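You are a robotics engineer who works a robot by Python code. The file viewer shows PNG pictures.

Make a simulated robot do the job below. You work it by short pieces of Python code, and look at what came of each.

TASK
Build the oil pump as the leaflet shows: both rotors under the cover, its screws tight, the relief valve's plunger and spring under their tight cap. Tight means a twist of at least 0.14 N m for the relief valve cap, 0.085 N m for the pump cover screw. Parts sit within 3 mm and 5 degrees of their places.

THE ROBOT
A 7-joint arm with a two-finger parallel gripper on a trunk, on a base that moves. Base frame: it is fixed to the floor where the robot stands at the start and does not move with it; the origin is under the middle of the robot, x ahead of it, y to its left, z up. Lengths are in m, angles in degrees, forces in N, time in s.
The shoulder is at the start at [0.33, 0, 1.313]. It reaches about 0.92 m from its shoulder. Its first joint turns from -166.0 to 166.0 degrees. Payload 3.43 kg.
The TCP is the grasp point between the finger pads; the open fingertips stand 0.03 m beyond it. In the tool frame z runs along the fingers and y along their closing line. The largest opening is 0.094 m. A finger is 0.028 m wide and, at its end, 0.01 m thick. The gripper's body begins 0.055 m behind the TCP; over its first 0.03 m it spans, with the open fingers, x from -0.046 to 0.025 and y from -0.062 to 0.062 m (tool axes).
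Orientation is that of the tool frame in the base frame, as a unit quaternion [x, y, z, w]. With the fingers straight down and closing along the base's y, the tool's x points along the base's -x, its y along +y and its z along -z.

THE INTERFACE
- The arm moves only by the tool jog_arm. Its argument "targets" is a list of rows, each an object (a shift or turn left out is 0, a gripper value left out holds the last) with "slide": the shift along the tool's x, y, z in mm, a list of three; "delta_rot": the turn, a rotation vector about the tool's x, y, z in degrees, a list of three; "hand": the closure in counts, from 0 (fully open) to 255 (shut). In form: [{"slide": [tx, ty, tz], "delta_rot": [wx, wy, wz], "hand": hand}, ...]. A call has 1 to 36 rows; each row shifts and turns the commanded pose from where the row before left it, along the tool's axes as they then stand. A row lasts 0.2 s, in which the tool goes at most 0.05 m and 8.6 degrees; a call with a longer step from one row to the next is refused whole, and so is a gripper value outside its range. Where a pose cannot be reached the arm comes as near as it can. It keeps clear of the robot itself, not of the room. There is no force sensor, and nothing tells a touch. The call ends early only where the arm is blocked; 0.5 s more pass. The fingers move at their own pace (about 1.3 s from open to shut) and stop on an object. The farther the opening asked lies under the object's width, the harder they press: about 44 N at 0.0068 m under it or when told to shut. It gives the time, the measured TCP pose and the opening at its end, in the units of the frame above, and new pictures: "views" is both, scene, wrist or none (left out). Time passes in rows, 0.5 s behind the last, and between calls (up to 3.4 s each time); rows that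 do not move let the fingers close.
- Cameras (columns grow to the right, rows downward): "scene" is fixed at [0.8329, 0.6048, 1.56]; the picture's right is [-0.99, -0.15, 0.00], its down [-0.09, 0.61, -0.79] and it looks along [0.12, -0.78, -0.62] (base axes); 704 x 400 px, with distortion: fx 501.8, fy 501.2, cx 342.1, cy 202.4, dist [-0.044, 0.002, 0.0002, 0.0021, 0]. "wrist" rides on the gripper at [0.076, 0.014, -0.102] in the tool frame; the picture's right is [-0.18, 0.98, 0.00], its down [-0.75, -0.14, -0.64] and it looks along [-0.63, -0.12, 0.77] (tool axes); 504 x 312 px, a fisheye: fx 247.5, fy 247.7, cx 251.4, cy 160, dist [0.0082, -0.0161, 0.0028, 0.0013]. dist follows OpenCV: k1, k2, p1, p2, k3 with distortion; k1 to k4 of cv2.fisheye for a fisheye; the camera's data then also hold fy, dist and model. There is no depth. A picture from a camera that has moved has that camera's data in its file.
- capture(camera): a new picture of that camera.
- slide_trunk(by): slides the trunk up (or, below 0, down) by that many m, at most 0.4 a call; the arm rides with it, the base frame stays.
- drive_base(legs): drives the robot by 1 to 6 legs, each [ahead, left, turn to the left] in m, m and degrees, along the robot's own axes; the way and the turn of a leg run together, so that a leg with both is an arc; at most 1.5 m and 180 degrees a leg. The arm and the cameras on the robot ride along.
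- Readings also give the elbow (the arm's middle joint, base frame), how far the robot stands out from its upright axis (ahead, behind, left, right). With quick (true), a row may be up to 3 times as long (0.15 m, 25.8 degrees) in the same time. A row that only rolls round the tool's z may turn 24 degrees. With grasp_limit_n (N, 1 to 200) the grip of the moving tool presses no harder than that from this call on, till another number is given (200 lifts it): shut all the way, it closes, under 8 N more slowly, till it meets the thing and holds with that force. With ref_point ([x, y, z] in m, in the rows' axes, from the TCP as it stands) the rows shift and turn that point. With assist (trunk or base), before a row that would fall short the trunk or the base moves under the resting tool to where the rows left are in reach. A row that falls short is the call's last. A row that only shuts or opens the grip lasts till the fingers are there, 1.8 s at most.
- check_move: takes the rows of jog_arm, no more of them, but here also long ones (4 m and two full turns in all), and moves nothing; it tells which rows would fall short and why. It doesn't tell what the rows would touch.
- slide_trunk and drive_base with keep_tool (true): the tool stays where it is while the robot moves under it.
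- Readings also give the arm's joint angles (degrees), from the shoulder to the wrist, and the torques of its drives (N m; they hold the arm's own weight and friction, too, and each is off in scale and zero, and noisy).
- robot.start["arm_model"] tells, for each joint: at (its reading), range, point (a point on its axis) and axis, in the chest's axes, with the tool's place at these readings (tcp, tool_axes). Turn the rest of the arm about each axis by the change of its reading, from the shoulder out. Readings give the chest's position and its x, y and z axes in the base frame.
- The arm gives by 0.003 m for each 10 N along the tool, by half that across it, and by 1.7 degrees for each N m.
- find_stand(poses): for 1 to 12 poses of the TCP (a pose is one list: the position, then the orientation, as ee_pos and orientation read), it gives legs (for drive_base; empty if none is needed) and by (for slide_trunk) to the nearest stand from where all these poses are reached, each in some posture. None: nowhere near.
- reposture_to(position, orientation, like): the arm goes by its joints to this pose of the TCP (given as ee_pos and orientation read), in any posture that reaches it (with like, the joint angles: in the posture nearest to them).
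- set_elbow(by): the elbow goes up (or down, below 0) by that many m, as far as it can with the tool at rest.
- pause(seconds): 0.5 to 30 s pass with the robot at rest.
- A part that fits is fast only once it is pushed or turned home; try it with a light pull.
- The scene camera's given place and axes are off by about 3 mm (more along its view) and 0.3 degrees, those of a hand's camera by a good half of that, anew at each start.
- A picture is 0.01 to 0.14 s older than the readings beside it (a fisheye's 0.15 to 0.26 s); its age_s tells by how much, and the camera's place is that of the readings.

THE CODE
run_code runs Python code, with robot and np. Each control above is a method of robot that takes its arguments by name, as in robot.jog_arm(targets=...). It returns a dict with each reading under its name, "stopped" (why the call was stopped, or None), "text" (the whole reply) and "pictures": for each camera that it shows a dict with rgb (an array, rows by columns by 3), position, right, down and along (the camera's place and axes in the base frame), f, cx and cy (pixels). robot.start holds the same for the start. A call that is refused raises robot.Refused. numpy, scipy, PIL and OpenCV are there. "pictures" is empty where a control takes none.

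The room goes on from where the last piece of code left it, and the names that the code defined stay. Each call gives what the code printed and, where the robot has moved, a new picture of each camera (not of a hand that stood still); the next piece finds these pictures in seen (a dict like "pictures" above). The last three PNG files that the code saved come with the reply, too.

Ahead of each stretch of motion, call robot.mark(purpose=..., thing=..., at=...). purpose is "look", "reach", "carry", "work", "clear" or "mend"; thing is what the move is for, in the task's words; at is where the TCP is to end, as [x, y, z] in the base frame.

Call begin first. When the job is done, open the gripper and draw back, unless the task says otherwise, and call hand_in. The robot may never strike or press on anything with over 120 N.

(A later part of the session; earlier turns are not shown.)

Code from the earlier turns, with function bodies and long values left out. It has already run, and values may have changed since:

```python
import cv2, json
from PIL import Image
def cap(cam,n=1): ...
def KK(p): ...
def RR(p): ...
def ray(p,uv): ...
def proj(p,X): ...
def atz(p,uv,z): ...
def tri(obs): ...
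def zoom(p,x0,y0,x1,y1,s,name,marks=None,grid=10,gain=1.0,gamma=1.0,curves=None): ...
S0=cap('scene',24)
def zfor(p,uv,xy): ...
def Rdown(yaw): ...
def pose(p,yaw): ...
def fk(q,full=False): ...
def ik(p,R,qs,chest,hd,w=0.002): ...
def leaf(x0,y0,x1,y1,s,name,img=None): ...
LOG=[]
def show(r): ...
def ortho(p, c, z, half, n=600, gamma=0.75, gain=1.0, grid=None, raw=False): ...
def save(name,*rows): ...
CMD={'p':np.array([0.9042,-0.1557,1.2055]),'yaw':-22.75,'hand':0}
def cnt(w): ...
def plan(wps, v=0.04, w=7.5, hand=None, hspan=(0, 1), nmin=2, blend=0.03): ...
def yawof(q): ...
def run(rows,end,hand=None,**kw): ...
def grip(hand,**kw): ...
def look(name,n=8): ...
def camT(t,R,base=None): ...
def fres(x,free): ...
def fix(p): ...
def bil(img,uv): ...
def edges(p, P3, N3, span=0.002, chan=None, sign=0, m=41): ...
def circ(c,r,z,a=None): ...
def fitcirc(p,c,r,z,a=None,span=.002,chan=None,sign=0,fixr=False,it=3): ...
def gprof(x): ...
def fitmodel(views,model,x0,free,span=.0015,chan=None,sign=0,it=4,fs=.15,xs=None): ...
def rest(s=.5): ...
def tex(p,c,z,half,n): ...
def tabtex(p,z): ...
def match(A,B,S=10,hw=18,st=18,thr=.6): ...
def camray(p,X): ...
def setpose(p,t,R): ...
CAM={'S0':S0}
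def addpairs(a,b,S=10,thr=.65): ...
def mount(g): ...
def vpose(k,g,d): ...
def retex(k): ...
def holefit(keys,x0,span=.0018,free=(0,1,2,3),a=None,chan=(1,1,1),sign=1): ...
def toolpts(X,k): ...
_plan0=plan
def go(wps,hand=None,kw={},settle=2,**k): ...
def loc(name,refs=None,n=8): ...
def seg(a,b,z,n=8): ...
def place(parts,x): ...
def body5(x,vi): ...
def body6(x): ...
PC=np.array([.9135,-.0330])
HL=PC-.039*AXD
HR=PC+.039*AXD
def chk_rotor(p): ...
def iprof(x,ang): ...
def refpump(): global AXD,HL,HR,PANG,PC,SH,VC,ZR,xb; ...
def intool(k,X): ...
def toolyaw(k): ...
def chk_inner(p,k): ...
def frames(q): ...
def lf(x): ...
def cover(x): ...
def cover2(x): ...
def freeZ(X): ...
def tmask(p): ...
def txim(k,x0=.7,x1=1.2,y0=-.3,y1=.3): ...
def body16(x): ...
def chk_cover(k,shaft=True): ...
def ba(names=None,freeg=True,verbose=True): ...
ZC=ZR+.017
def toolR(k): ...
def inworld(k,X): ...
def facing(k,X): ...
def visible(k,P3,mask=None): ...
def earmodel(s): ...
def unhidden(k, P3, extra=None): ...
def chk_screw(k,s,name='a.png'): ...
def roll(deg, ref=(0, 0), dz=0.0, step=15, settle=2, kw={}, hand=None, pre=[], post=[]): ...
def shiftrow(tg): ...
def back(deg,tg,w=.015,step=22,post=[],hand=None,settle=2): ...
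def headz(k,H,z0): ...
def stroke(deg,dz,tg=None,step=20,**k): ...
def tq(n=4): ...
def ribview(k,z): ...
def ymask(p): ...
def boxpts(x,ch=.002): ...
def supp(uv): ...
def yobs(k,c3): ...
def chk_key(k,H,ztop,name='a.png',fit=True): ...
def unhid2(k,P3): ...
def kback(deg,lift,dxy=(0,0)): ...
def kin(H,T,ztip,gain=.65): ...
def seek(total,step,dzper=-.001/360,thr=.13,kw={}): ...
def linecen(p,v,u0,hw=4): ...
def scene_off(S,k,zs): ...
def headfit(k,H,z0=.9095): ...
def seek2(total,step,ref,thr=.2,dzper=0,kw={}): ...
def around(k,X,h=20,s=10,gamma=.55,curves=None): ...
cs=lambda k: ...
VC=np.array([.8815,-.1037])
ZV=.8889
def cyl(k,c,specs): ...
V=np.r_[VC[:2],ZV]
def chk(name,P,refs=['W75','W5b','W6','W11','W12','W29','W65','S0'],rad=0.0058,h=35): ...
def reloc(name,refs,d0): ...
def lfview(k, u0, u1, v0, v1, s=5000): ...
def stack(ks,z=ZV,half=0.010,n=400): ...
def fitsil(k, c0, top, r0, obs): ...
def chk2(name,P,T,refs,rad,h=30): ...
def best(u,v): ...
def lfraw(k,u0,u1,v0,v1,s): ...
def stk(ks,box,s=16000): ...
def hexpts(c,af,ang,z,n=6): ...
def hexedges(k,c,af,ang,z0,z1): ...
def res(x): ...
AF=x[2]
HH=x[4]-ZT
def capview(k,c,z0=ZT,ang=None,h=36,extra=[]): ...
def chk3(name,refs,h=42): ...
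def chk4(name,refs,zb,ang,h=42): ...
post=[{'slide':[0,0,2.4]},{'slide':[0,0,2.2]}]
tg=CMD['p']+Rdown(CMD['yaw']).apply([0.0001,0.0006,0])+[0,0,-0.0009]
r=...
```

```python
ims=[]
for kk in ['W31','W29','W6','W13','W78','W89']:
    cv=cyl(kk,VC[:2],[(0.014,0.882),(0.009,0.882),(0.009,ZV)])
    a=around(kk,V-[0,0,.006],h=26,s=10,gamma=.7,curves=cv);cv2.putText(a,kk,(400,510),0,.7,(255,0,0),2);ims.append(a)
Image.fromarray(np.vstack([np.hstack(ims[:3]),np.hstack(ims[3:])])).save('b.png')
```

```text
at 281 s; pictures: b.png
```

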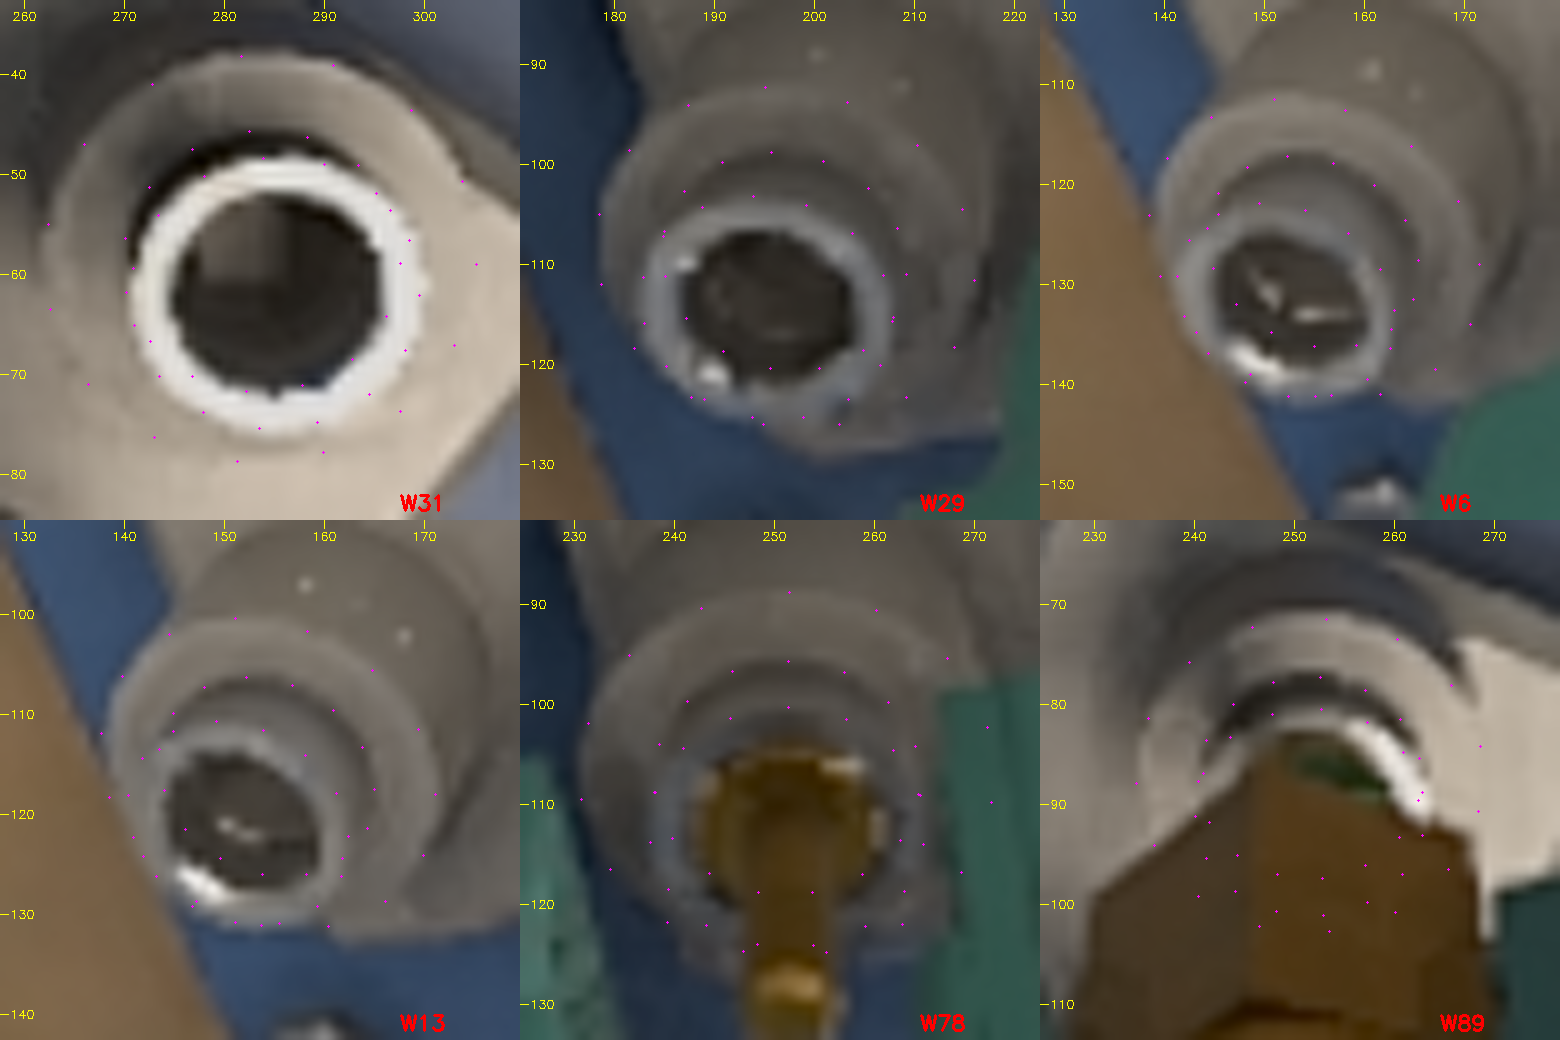

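```python
tg=np.array([0.8819,-0.1041,0.9446])
post=[{'slide':[0,0,2.8]},{'slide':[0,0,2.6]}]
r=back(240,tg,w=0.036,post=post,settle=2);CMD['p']=CMD['p']+[0,0,-0.0054];LOG[-1]['cmd']=dict(CMD)
chk4('W99',['W95','W97','W92','W85','W82','W75','W16','W18','W29','S0'],ZV-0.0069,139.7+90)
```

```text
t 285.0 stopped None cmd [ 0.8819 -0.1041  0.9446] 20.0 err mm [-1.   0.6 -4.4] yaw 19.92 tilt [-0.04  0.23] w 0.0365 
   q [-97.3, 59.5, 101.2, 122.6, -58.3, -97.7, -68.8] tq [0.06, 12.97, -6.5, 3.78, -0.89, 0.05, 0.12] chest [0.5709, -0.1291, 1.3161]
W99 cam in cmd tool [  76.61   15.22 -102.5 ] along [-0.6324 -0.1185  0.7655] right [-0.1883  0.9821 -0.0035]
  W99 dev mm [ 0.23 -0.02 -0.23] deg [ 0.12 -0.04 -0.12] sd [0.16 0.17 0.1 ]
  median resid 0.342 n 282
valve in tool [ 0.5163  0.5159 50.0668] yaw 19.882125784177767 tips z 0.9054665264036288
at 285 s; pictures: scene, wrist, a.png
```

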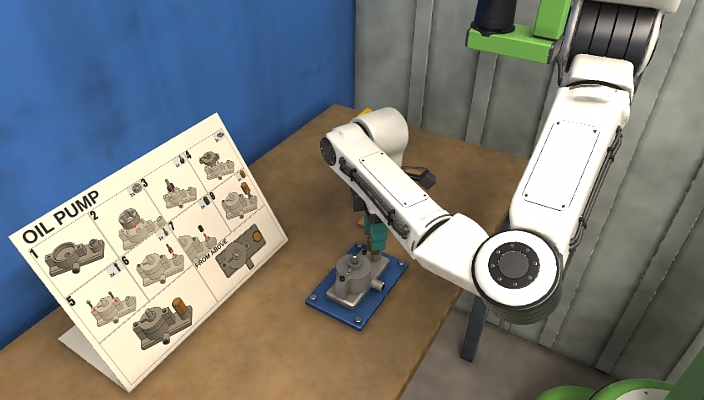

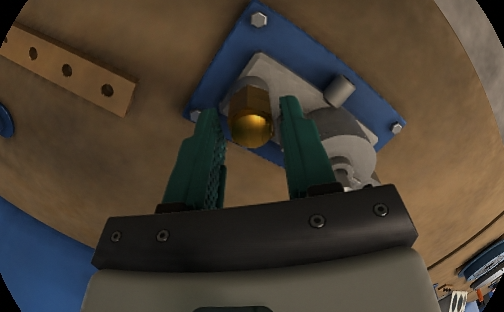

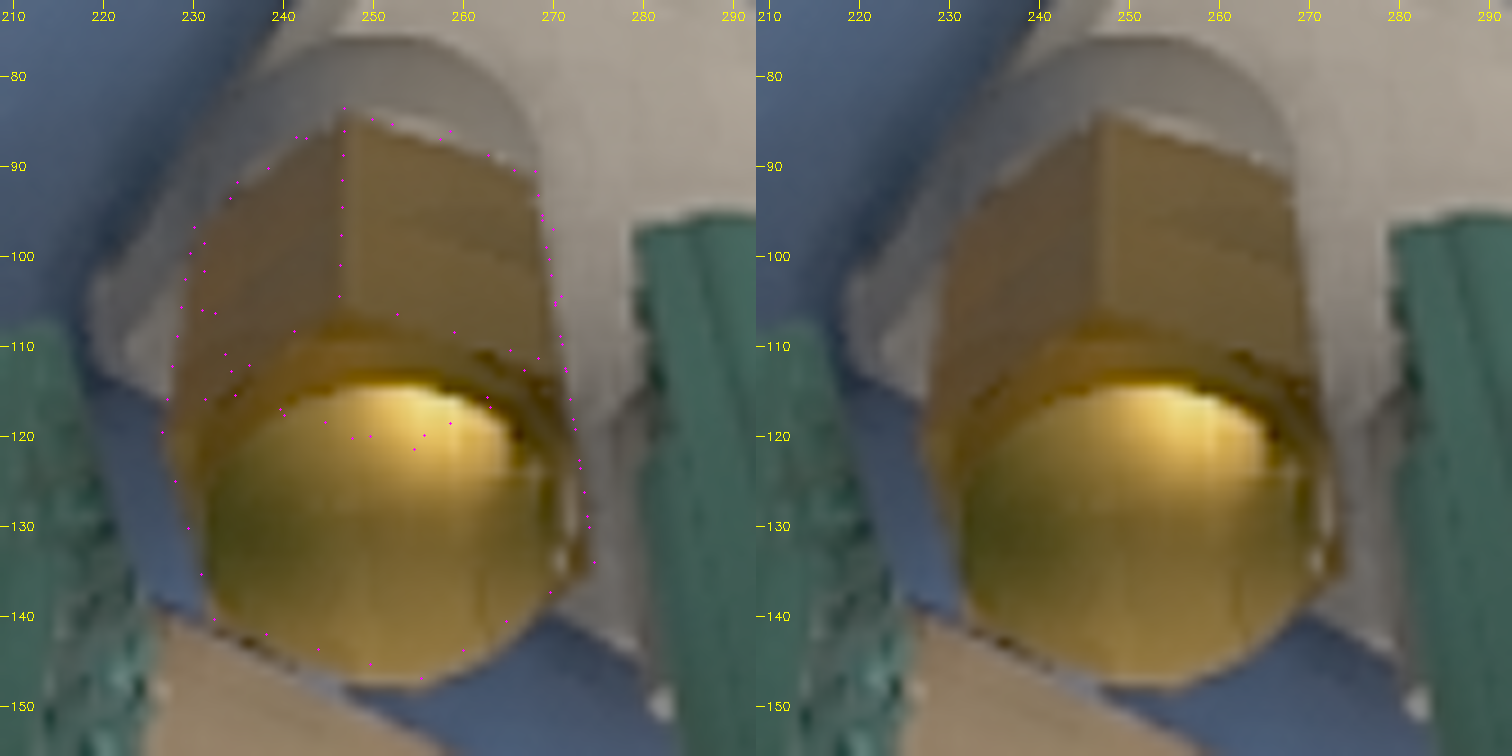

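```python
tg=CMD['p']+[-0.0002,0,0]
r=stroke(30,-0.0001,tg=tg,step=12,settle=0,kw={'grasp_limit_n':40})
if r['joint torques'][6]<0.25 and r['grip_width']<0.027:
    r=seek2(210,30,(0,0),thr=.17,dzper=-0.0015/360)
```

```text
t 286.9 stopped None cmd [ 0.8817 -0.1041  0.9391] -10.0 err mm [-0.8  0.5  0.9] yaw -9.98 tilt [0.12 0.1 ] w 0.0254 
   q [-95.1, 65.1, 104.3, 122.3, -61.4, -92.1, -42.6] tq [0.72, 14.18, -6.27, 3.02, -1.03, 0.09, 0.1] chest [0.5708, -0.1291, 1.3161]
t 288.1 stopped None cmd [ 0.8817 -0.1041  0.939 ] -40.0 err mm [-0.9  0.4  0.8] yaw -39.88 tilt [0.15 0.07] w 0.0254 
   q [-92.6, 71.2, 107.5, 122.2, -64.6, -86.0, -16.2] tq [0.56, 15.77, -7.3, 3.53, -1.11, 0.18, 0.12] chest [0.5709, -0.1302, 1.3137]
t 289.2 stopped None cmd [ 0.8817 -0.1041  0.9388] -70.0 err mm [-1.   0.3  0.9] yaw -70.05 tilt [ 0.09 -0.07] w 0.0254 
   q [-90.5, 75.9, 110.4, 122.0, -66.9, -80.8, 11.4] tq [0.63, 15.72, -6.74, 2.31, -0.83, 0.23, 0.1] chest [0.5708, -0.1302, 1.3138]
t 290.4 stopped None cmd [ 0.8817 -0.1041  0.9387] -100.0 err mm [-1.2  0.3  0.9] yaw -100.07 tilt [ 0.24 -0.1 ] w 0.0254 
   q [-88.0, 80.6, 113.8, 121.6, -68.9, -75.1, 39.0] tq [0.4, 16.2, -7.13, 2.29, -0.9, 0.17, 0.12] chest [0.571, -0.1281, 1.3171]
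t 291.6 stopped None cmd [ 0.8817 -0.1041  0.9386] -130.0 err mm [0.4 1.  0.9] yaw -129.84 tilt [0. 0.] w 0.0254 
   q [-87.3, 82.1, 114.6, 121.6, -69.6, -73.6, 68.1] tq [0.09, 17.53, -5.89, 1.31, -0.57, -0.37, 0.26] chest [0.5702, -0.1299, 1.3149]
turned 120
at 292 s; pictures: scene, wrist
```

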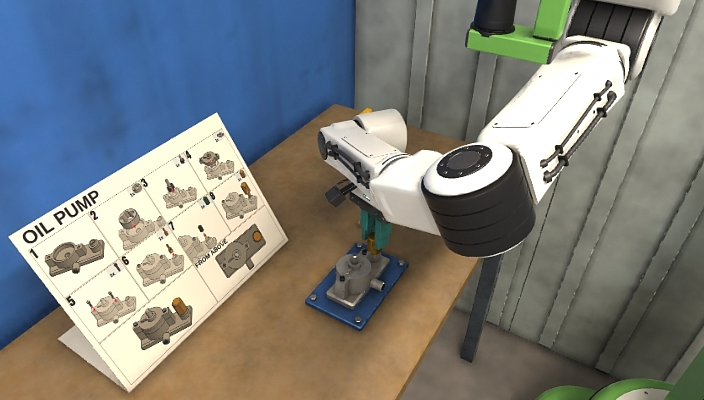

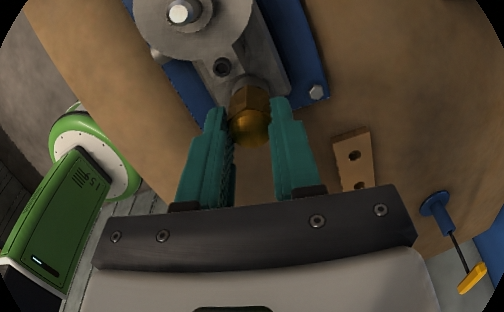

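```python
r=roll(10,step=6,settle=0)
v=tq(2)
```

```text
t 292.5 stopped None cmd [ 0.8817 -0.1041  0.9386] -140.0 err mm [0.4 1.1 0.8] yaw -139.51 tilt [ 0.15 -0.07] w 0.0254 
   q [-86.5, 83.4, 115.5, 121.6, -70.2, -72.2, 77.0] tq [0.66, 17.27, -7.27, 2.31, -0.81, 0.15, 0.36] chest [0.5703, -0.1297, 1.3147]
torques [ 0.35 16.75 -7.58  2.01 -0.8   0.12  0.32] J7 [0.34 0.29]
at 293 s; pictures: scene, wrist
```

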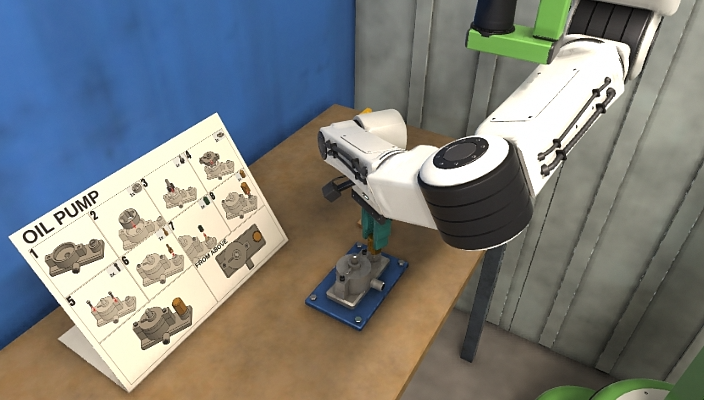

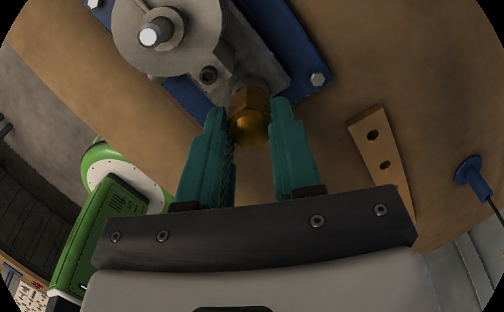

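```python
r=roll(8,step=5,settle=0)
v=tq(2)
chk4('W100',['W93','W98','W96','W38','W30','W32','W53','S0'],ZV-0.0075,CMD['yaw']+91)
```

```text
t 294.4 stopped None cmd [ 0.8817 -0.1041  0.9386] -148.0 err mm [0.6 1.3 0.9] yaw -146.5 tilt [ 0.18 -0.19] w 0.0266 
   q [-86.9, 82.8, 115.2, 121.6, -69.9, -72.8, 84.5] tq [0.4, 17.37, -6.45, 3.31, -0.9, -0.25, 0.97] chest [0.571, -0.1286, 1.3161]
torques [ 0.76 16.5  -6.7   3.22 -1.04 -0.38  0.99] J7 [0.98 1.  ]
W100 cam in cmd tool [  77.37   10.73 -103.5 ] along [-0.6335 -0.1007  0.7672] right [-0.1614  0.9869 -0.0039]
  W100 dev mm [-0.46 -0.42 -0.73] deg [ 0.15 -0.03  1.16] sd [0.29 0.27 0.2 ]
  median resid 0.355 n 101
valve in tool [ 0.5731 -0.4534 48.9755] yaw -146.8413531945402 tips z 0.9043735452001007
at 295 s; pictures: scene, wrist, a.png
```

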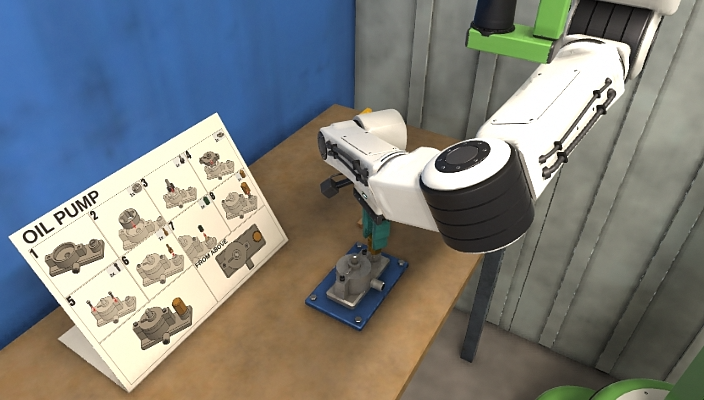

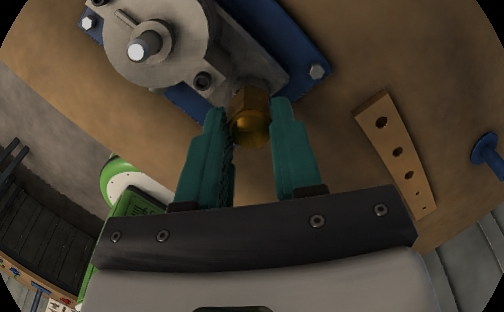

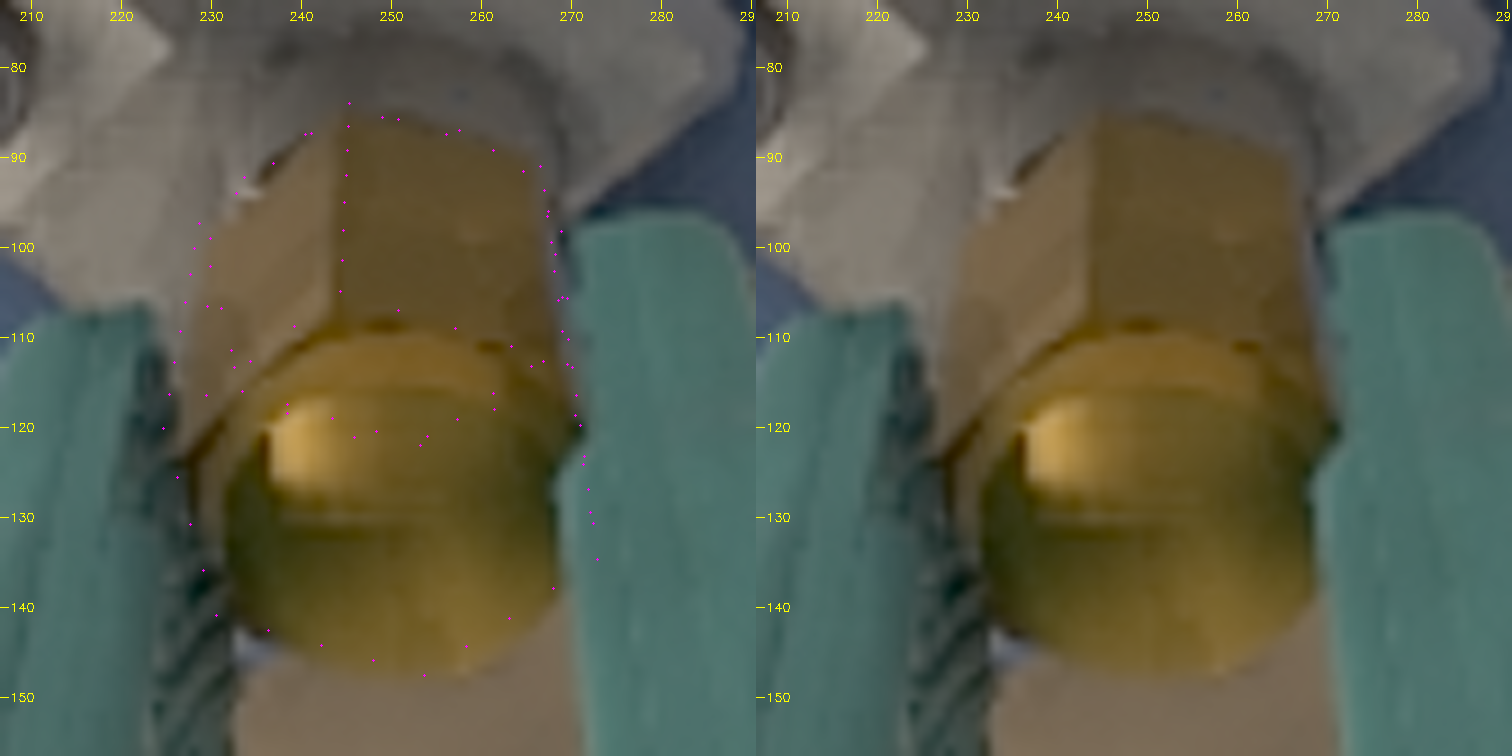

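```python
tg=np.array([0.845,-0.085,1.075])
robot.mark(purpose='clear',thing='relief valve cap',at=[float(x) for x in tg])
wps=[(CMD['p']+[0,0,0.06],-148),(tg,-25)]
rows,end=_plan0(wps,v=0.03,hand=0,hspan=(0.25,1))
rows=[{'hand':cnt(0.036)}]+rows
cm=robot.check_move(targets=rows);print(len(rows),cm['text'][:200]);print(rows[:7])
if 'every row is in reach' in cm['text']:
    r=run(rows+[{},{},{}],end,0,grasp_limit_n=200)
    loc('W101',['W1','W0','S0','W5b','W11','W65','W75','W82']);k='W101'
    cv=hexedges(k,VC[:2],AF,-143+90,0.8815,0.8815+HH)+cyl(k,HL[:2],[(0.005,0.910)])+cyl(k,HR[:2],[(0.005,0.910)])+cyl(k,PC[:2],[(0.031,ZC)])
    X=np.r_[(np.array(PC[:2])*.65+np.array(VC[:2])*.35),0.895]
    Image.fromarray(np.hstack([around(k,X,h=75,s=5,curves=cv),around(k,X,h=75,s=5)])).save('a.png')
    sc=setpose(cap('scene',12),CAM['S0']['position'],RR(CAM['S0']))
    Image.fromarray(np.hstack([zoom(sc,295,220,420,340,6,None,gamma=.8,grid=0),zoom(sc,110,250,235,370,6,None,gamma=1,grid=0)])).save('b.png')
```

```text
21 every row is in reach
[{'hand': 157}, {'slide': [0.0, 0.0, -12.750890688333683], 'delta_rot': [0, 0, -0.0]}, {'slide': [-0.10429036688397136, -0.17700815933949818, -24.08096964861628], 'delta_rot': [0, 0, -0.6107881067900678]}, {'slide': [-1.1605970714376173, -2.0187379168508115, -17.759964451992793], 'delta_rot': [0, 0, -6.922812835062928]}, {'slide': [-0.9299506932539005, -2.1937738220727163, -9.319927462721811], 'delta_rot': [0, 0, -7.083828149902757]}, {'slide': [-0.6523129559661012, -2.291711082996101, -7.126384708831646], 'delta_rot': [0, 0, -7.0838281537414645]}, {'slide': [-0.36471672821384604, -2.3546620972377723, -5.857828343834859], 'delta_rot': [0, 0, -7.0838281559614416], 'hand': 0}]
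t 300.7 stopped None cmd [ 0.845 -0.085  1.075] -25.0 err mm [-2.   1.   0.8] yaw -25.29 tilt [0.14 0.09] w 0.0935 
   q [-97.3, 79.8, 90.8, 135.1, -82.0, -96.6, -34.7] tq [0.27, 15.02, -6.39, 0.39, -0.89, 0.04, 0.11] chest [0.5714, -0.129, 1.3153]
W101 cam in cmd tool [  77.86   14.34 -104.3 ] along [-0.6327 -0.1185  0.7654] right [-0.1882  0.982  -0.0035]
  W101 dev mm [-0.15  0.13  0.58] deg [-0.06 -0.16 -0.27] sd [0.1  0.08 0.04]
  median resid 0.275 n 1582
at 301 s; pictures: scene, wrist, a.png, b.png
```

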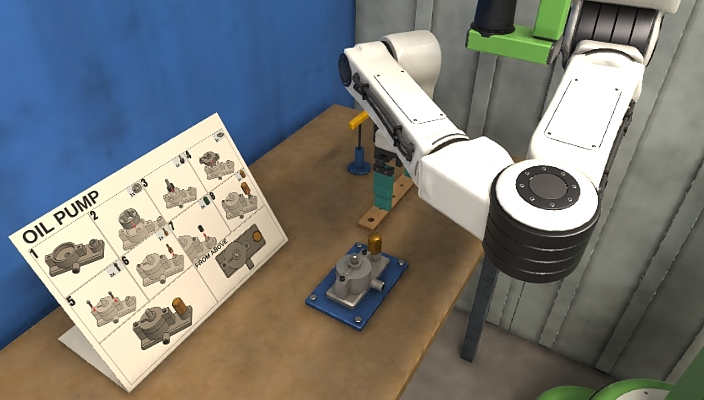

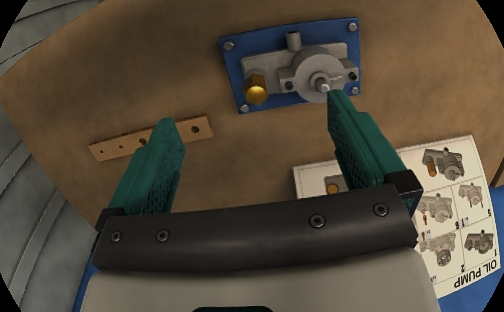

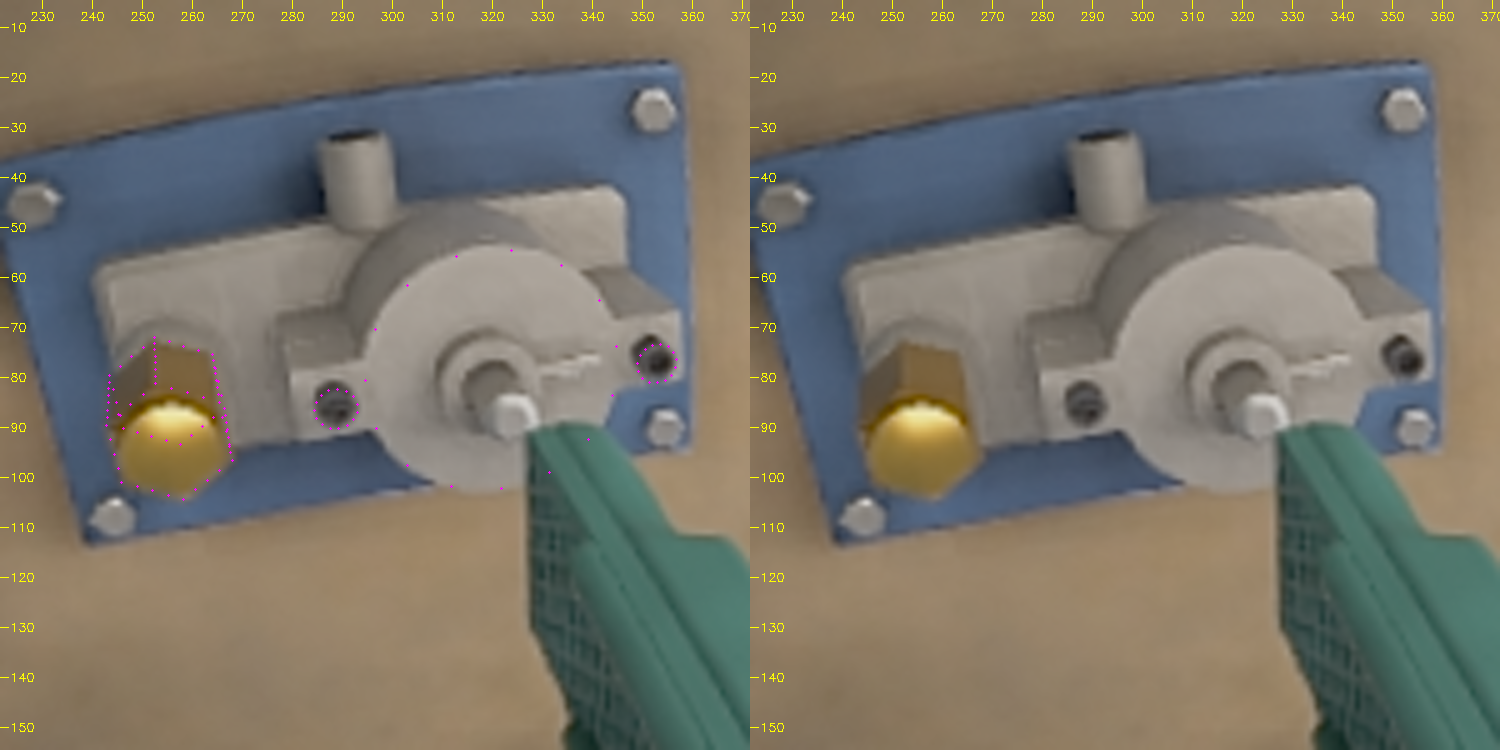

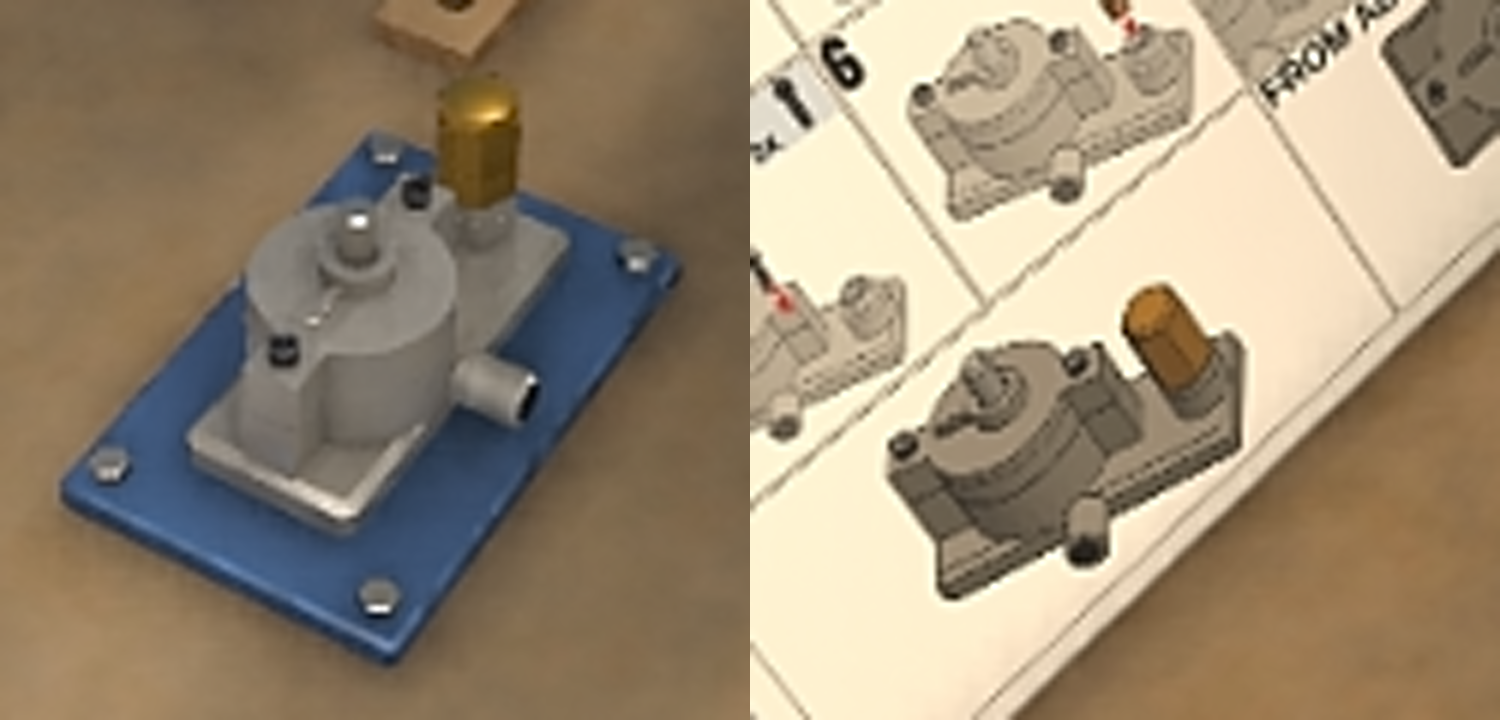

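```python
a=zoom(S0,0,90,560,400,2,None,grid=0);b=zoom(sc,0,90,560,400,2,None,grid=0)
Image.fromarray(np.vstack([a,b])).save('b.png')
```

```text
at 301 s; pictures: b.png
```

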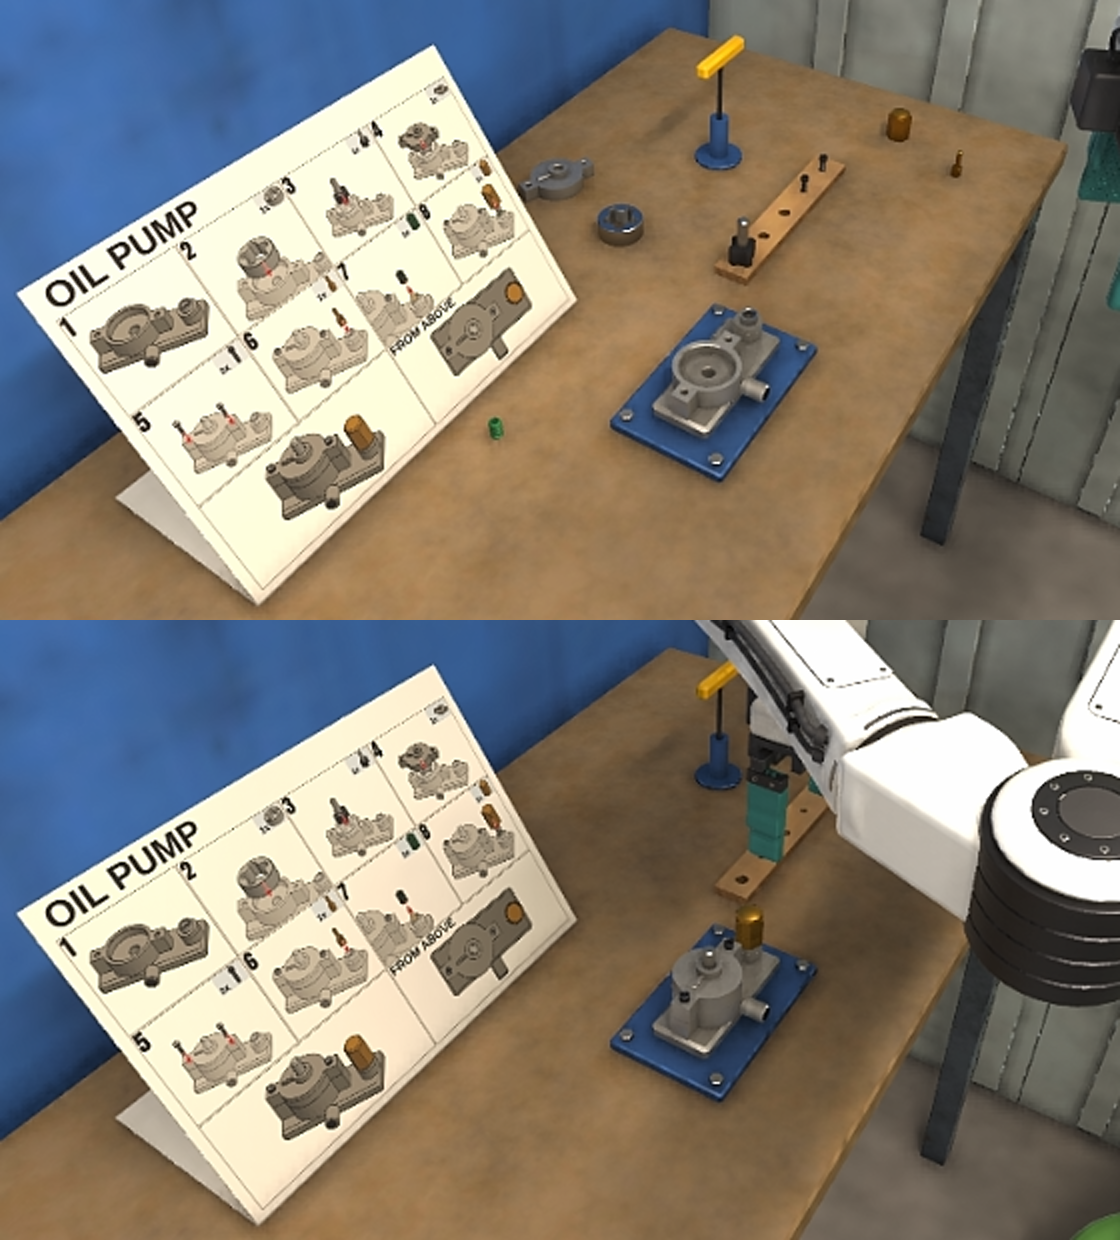

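Request:
hand_in()

```text
Handed in.
```

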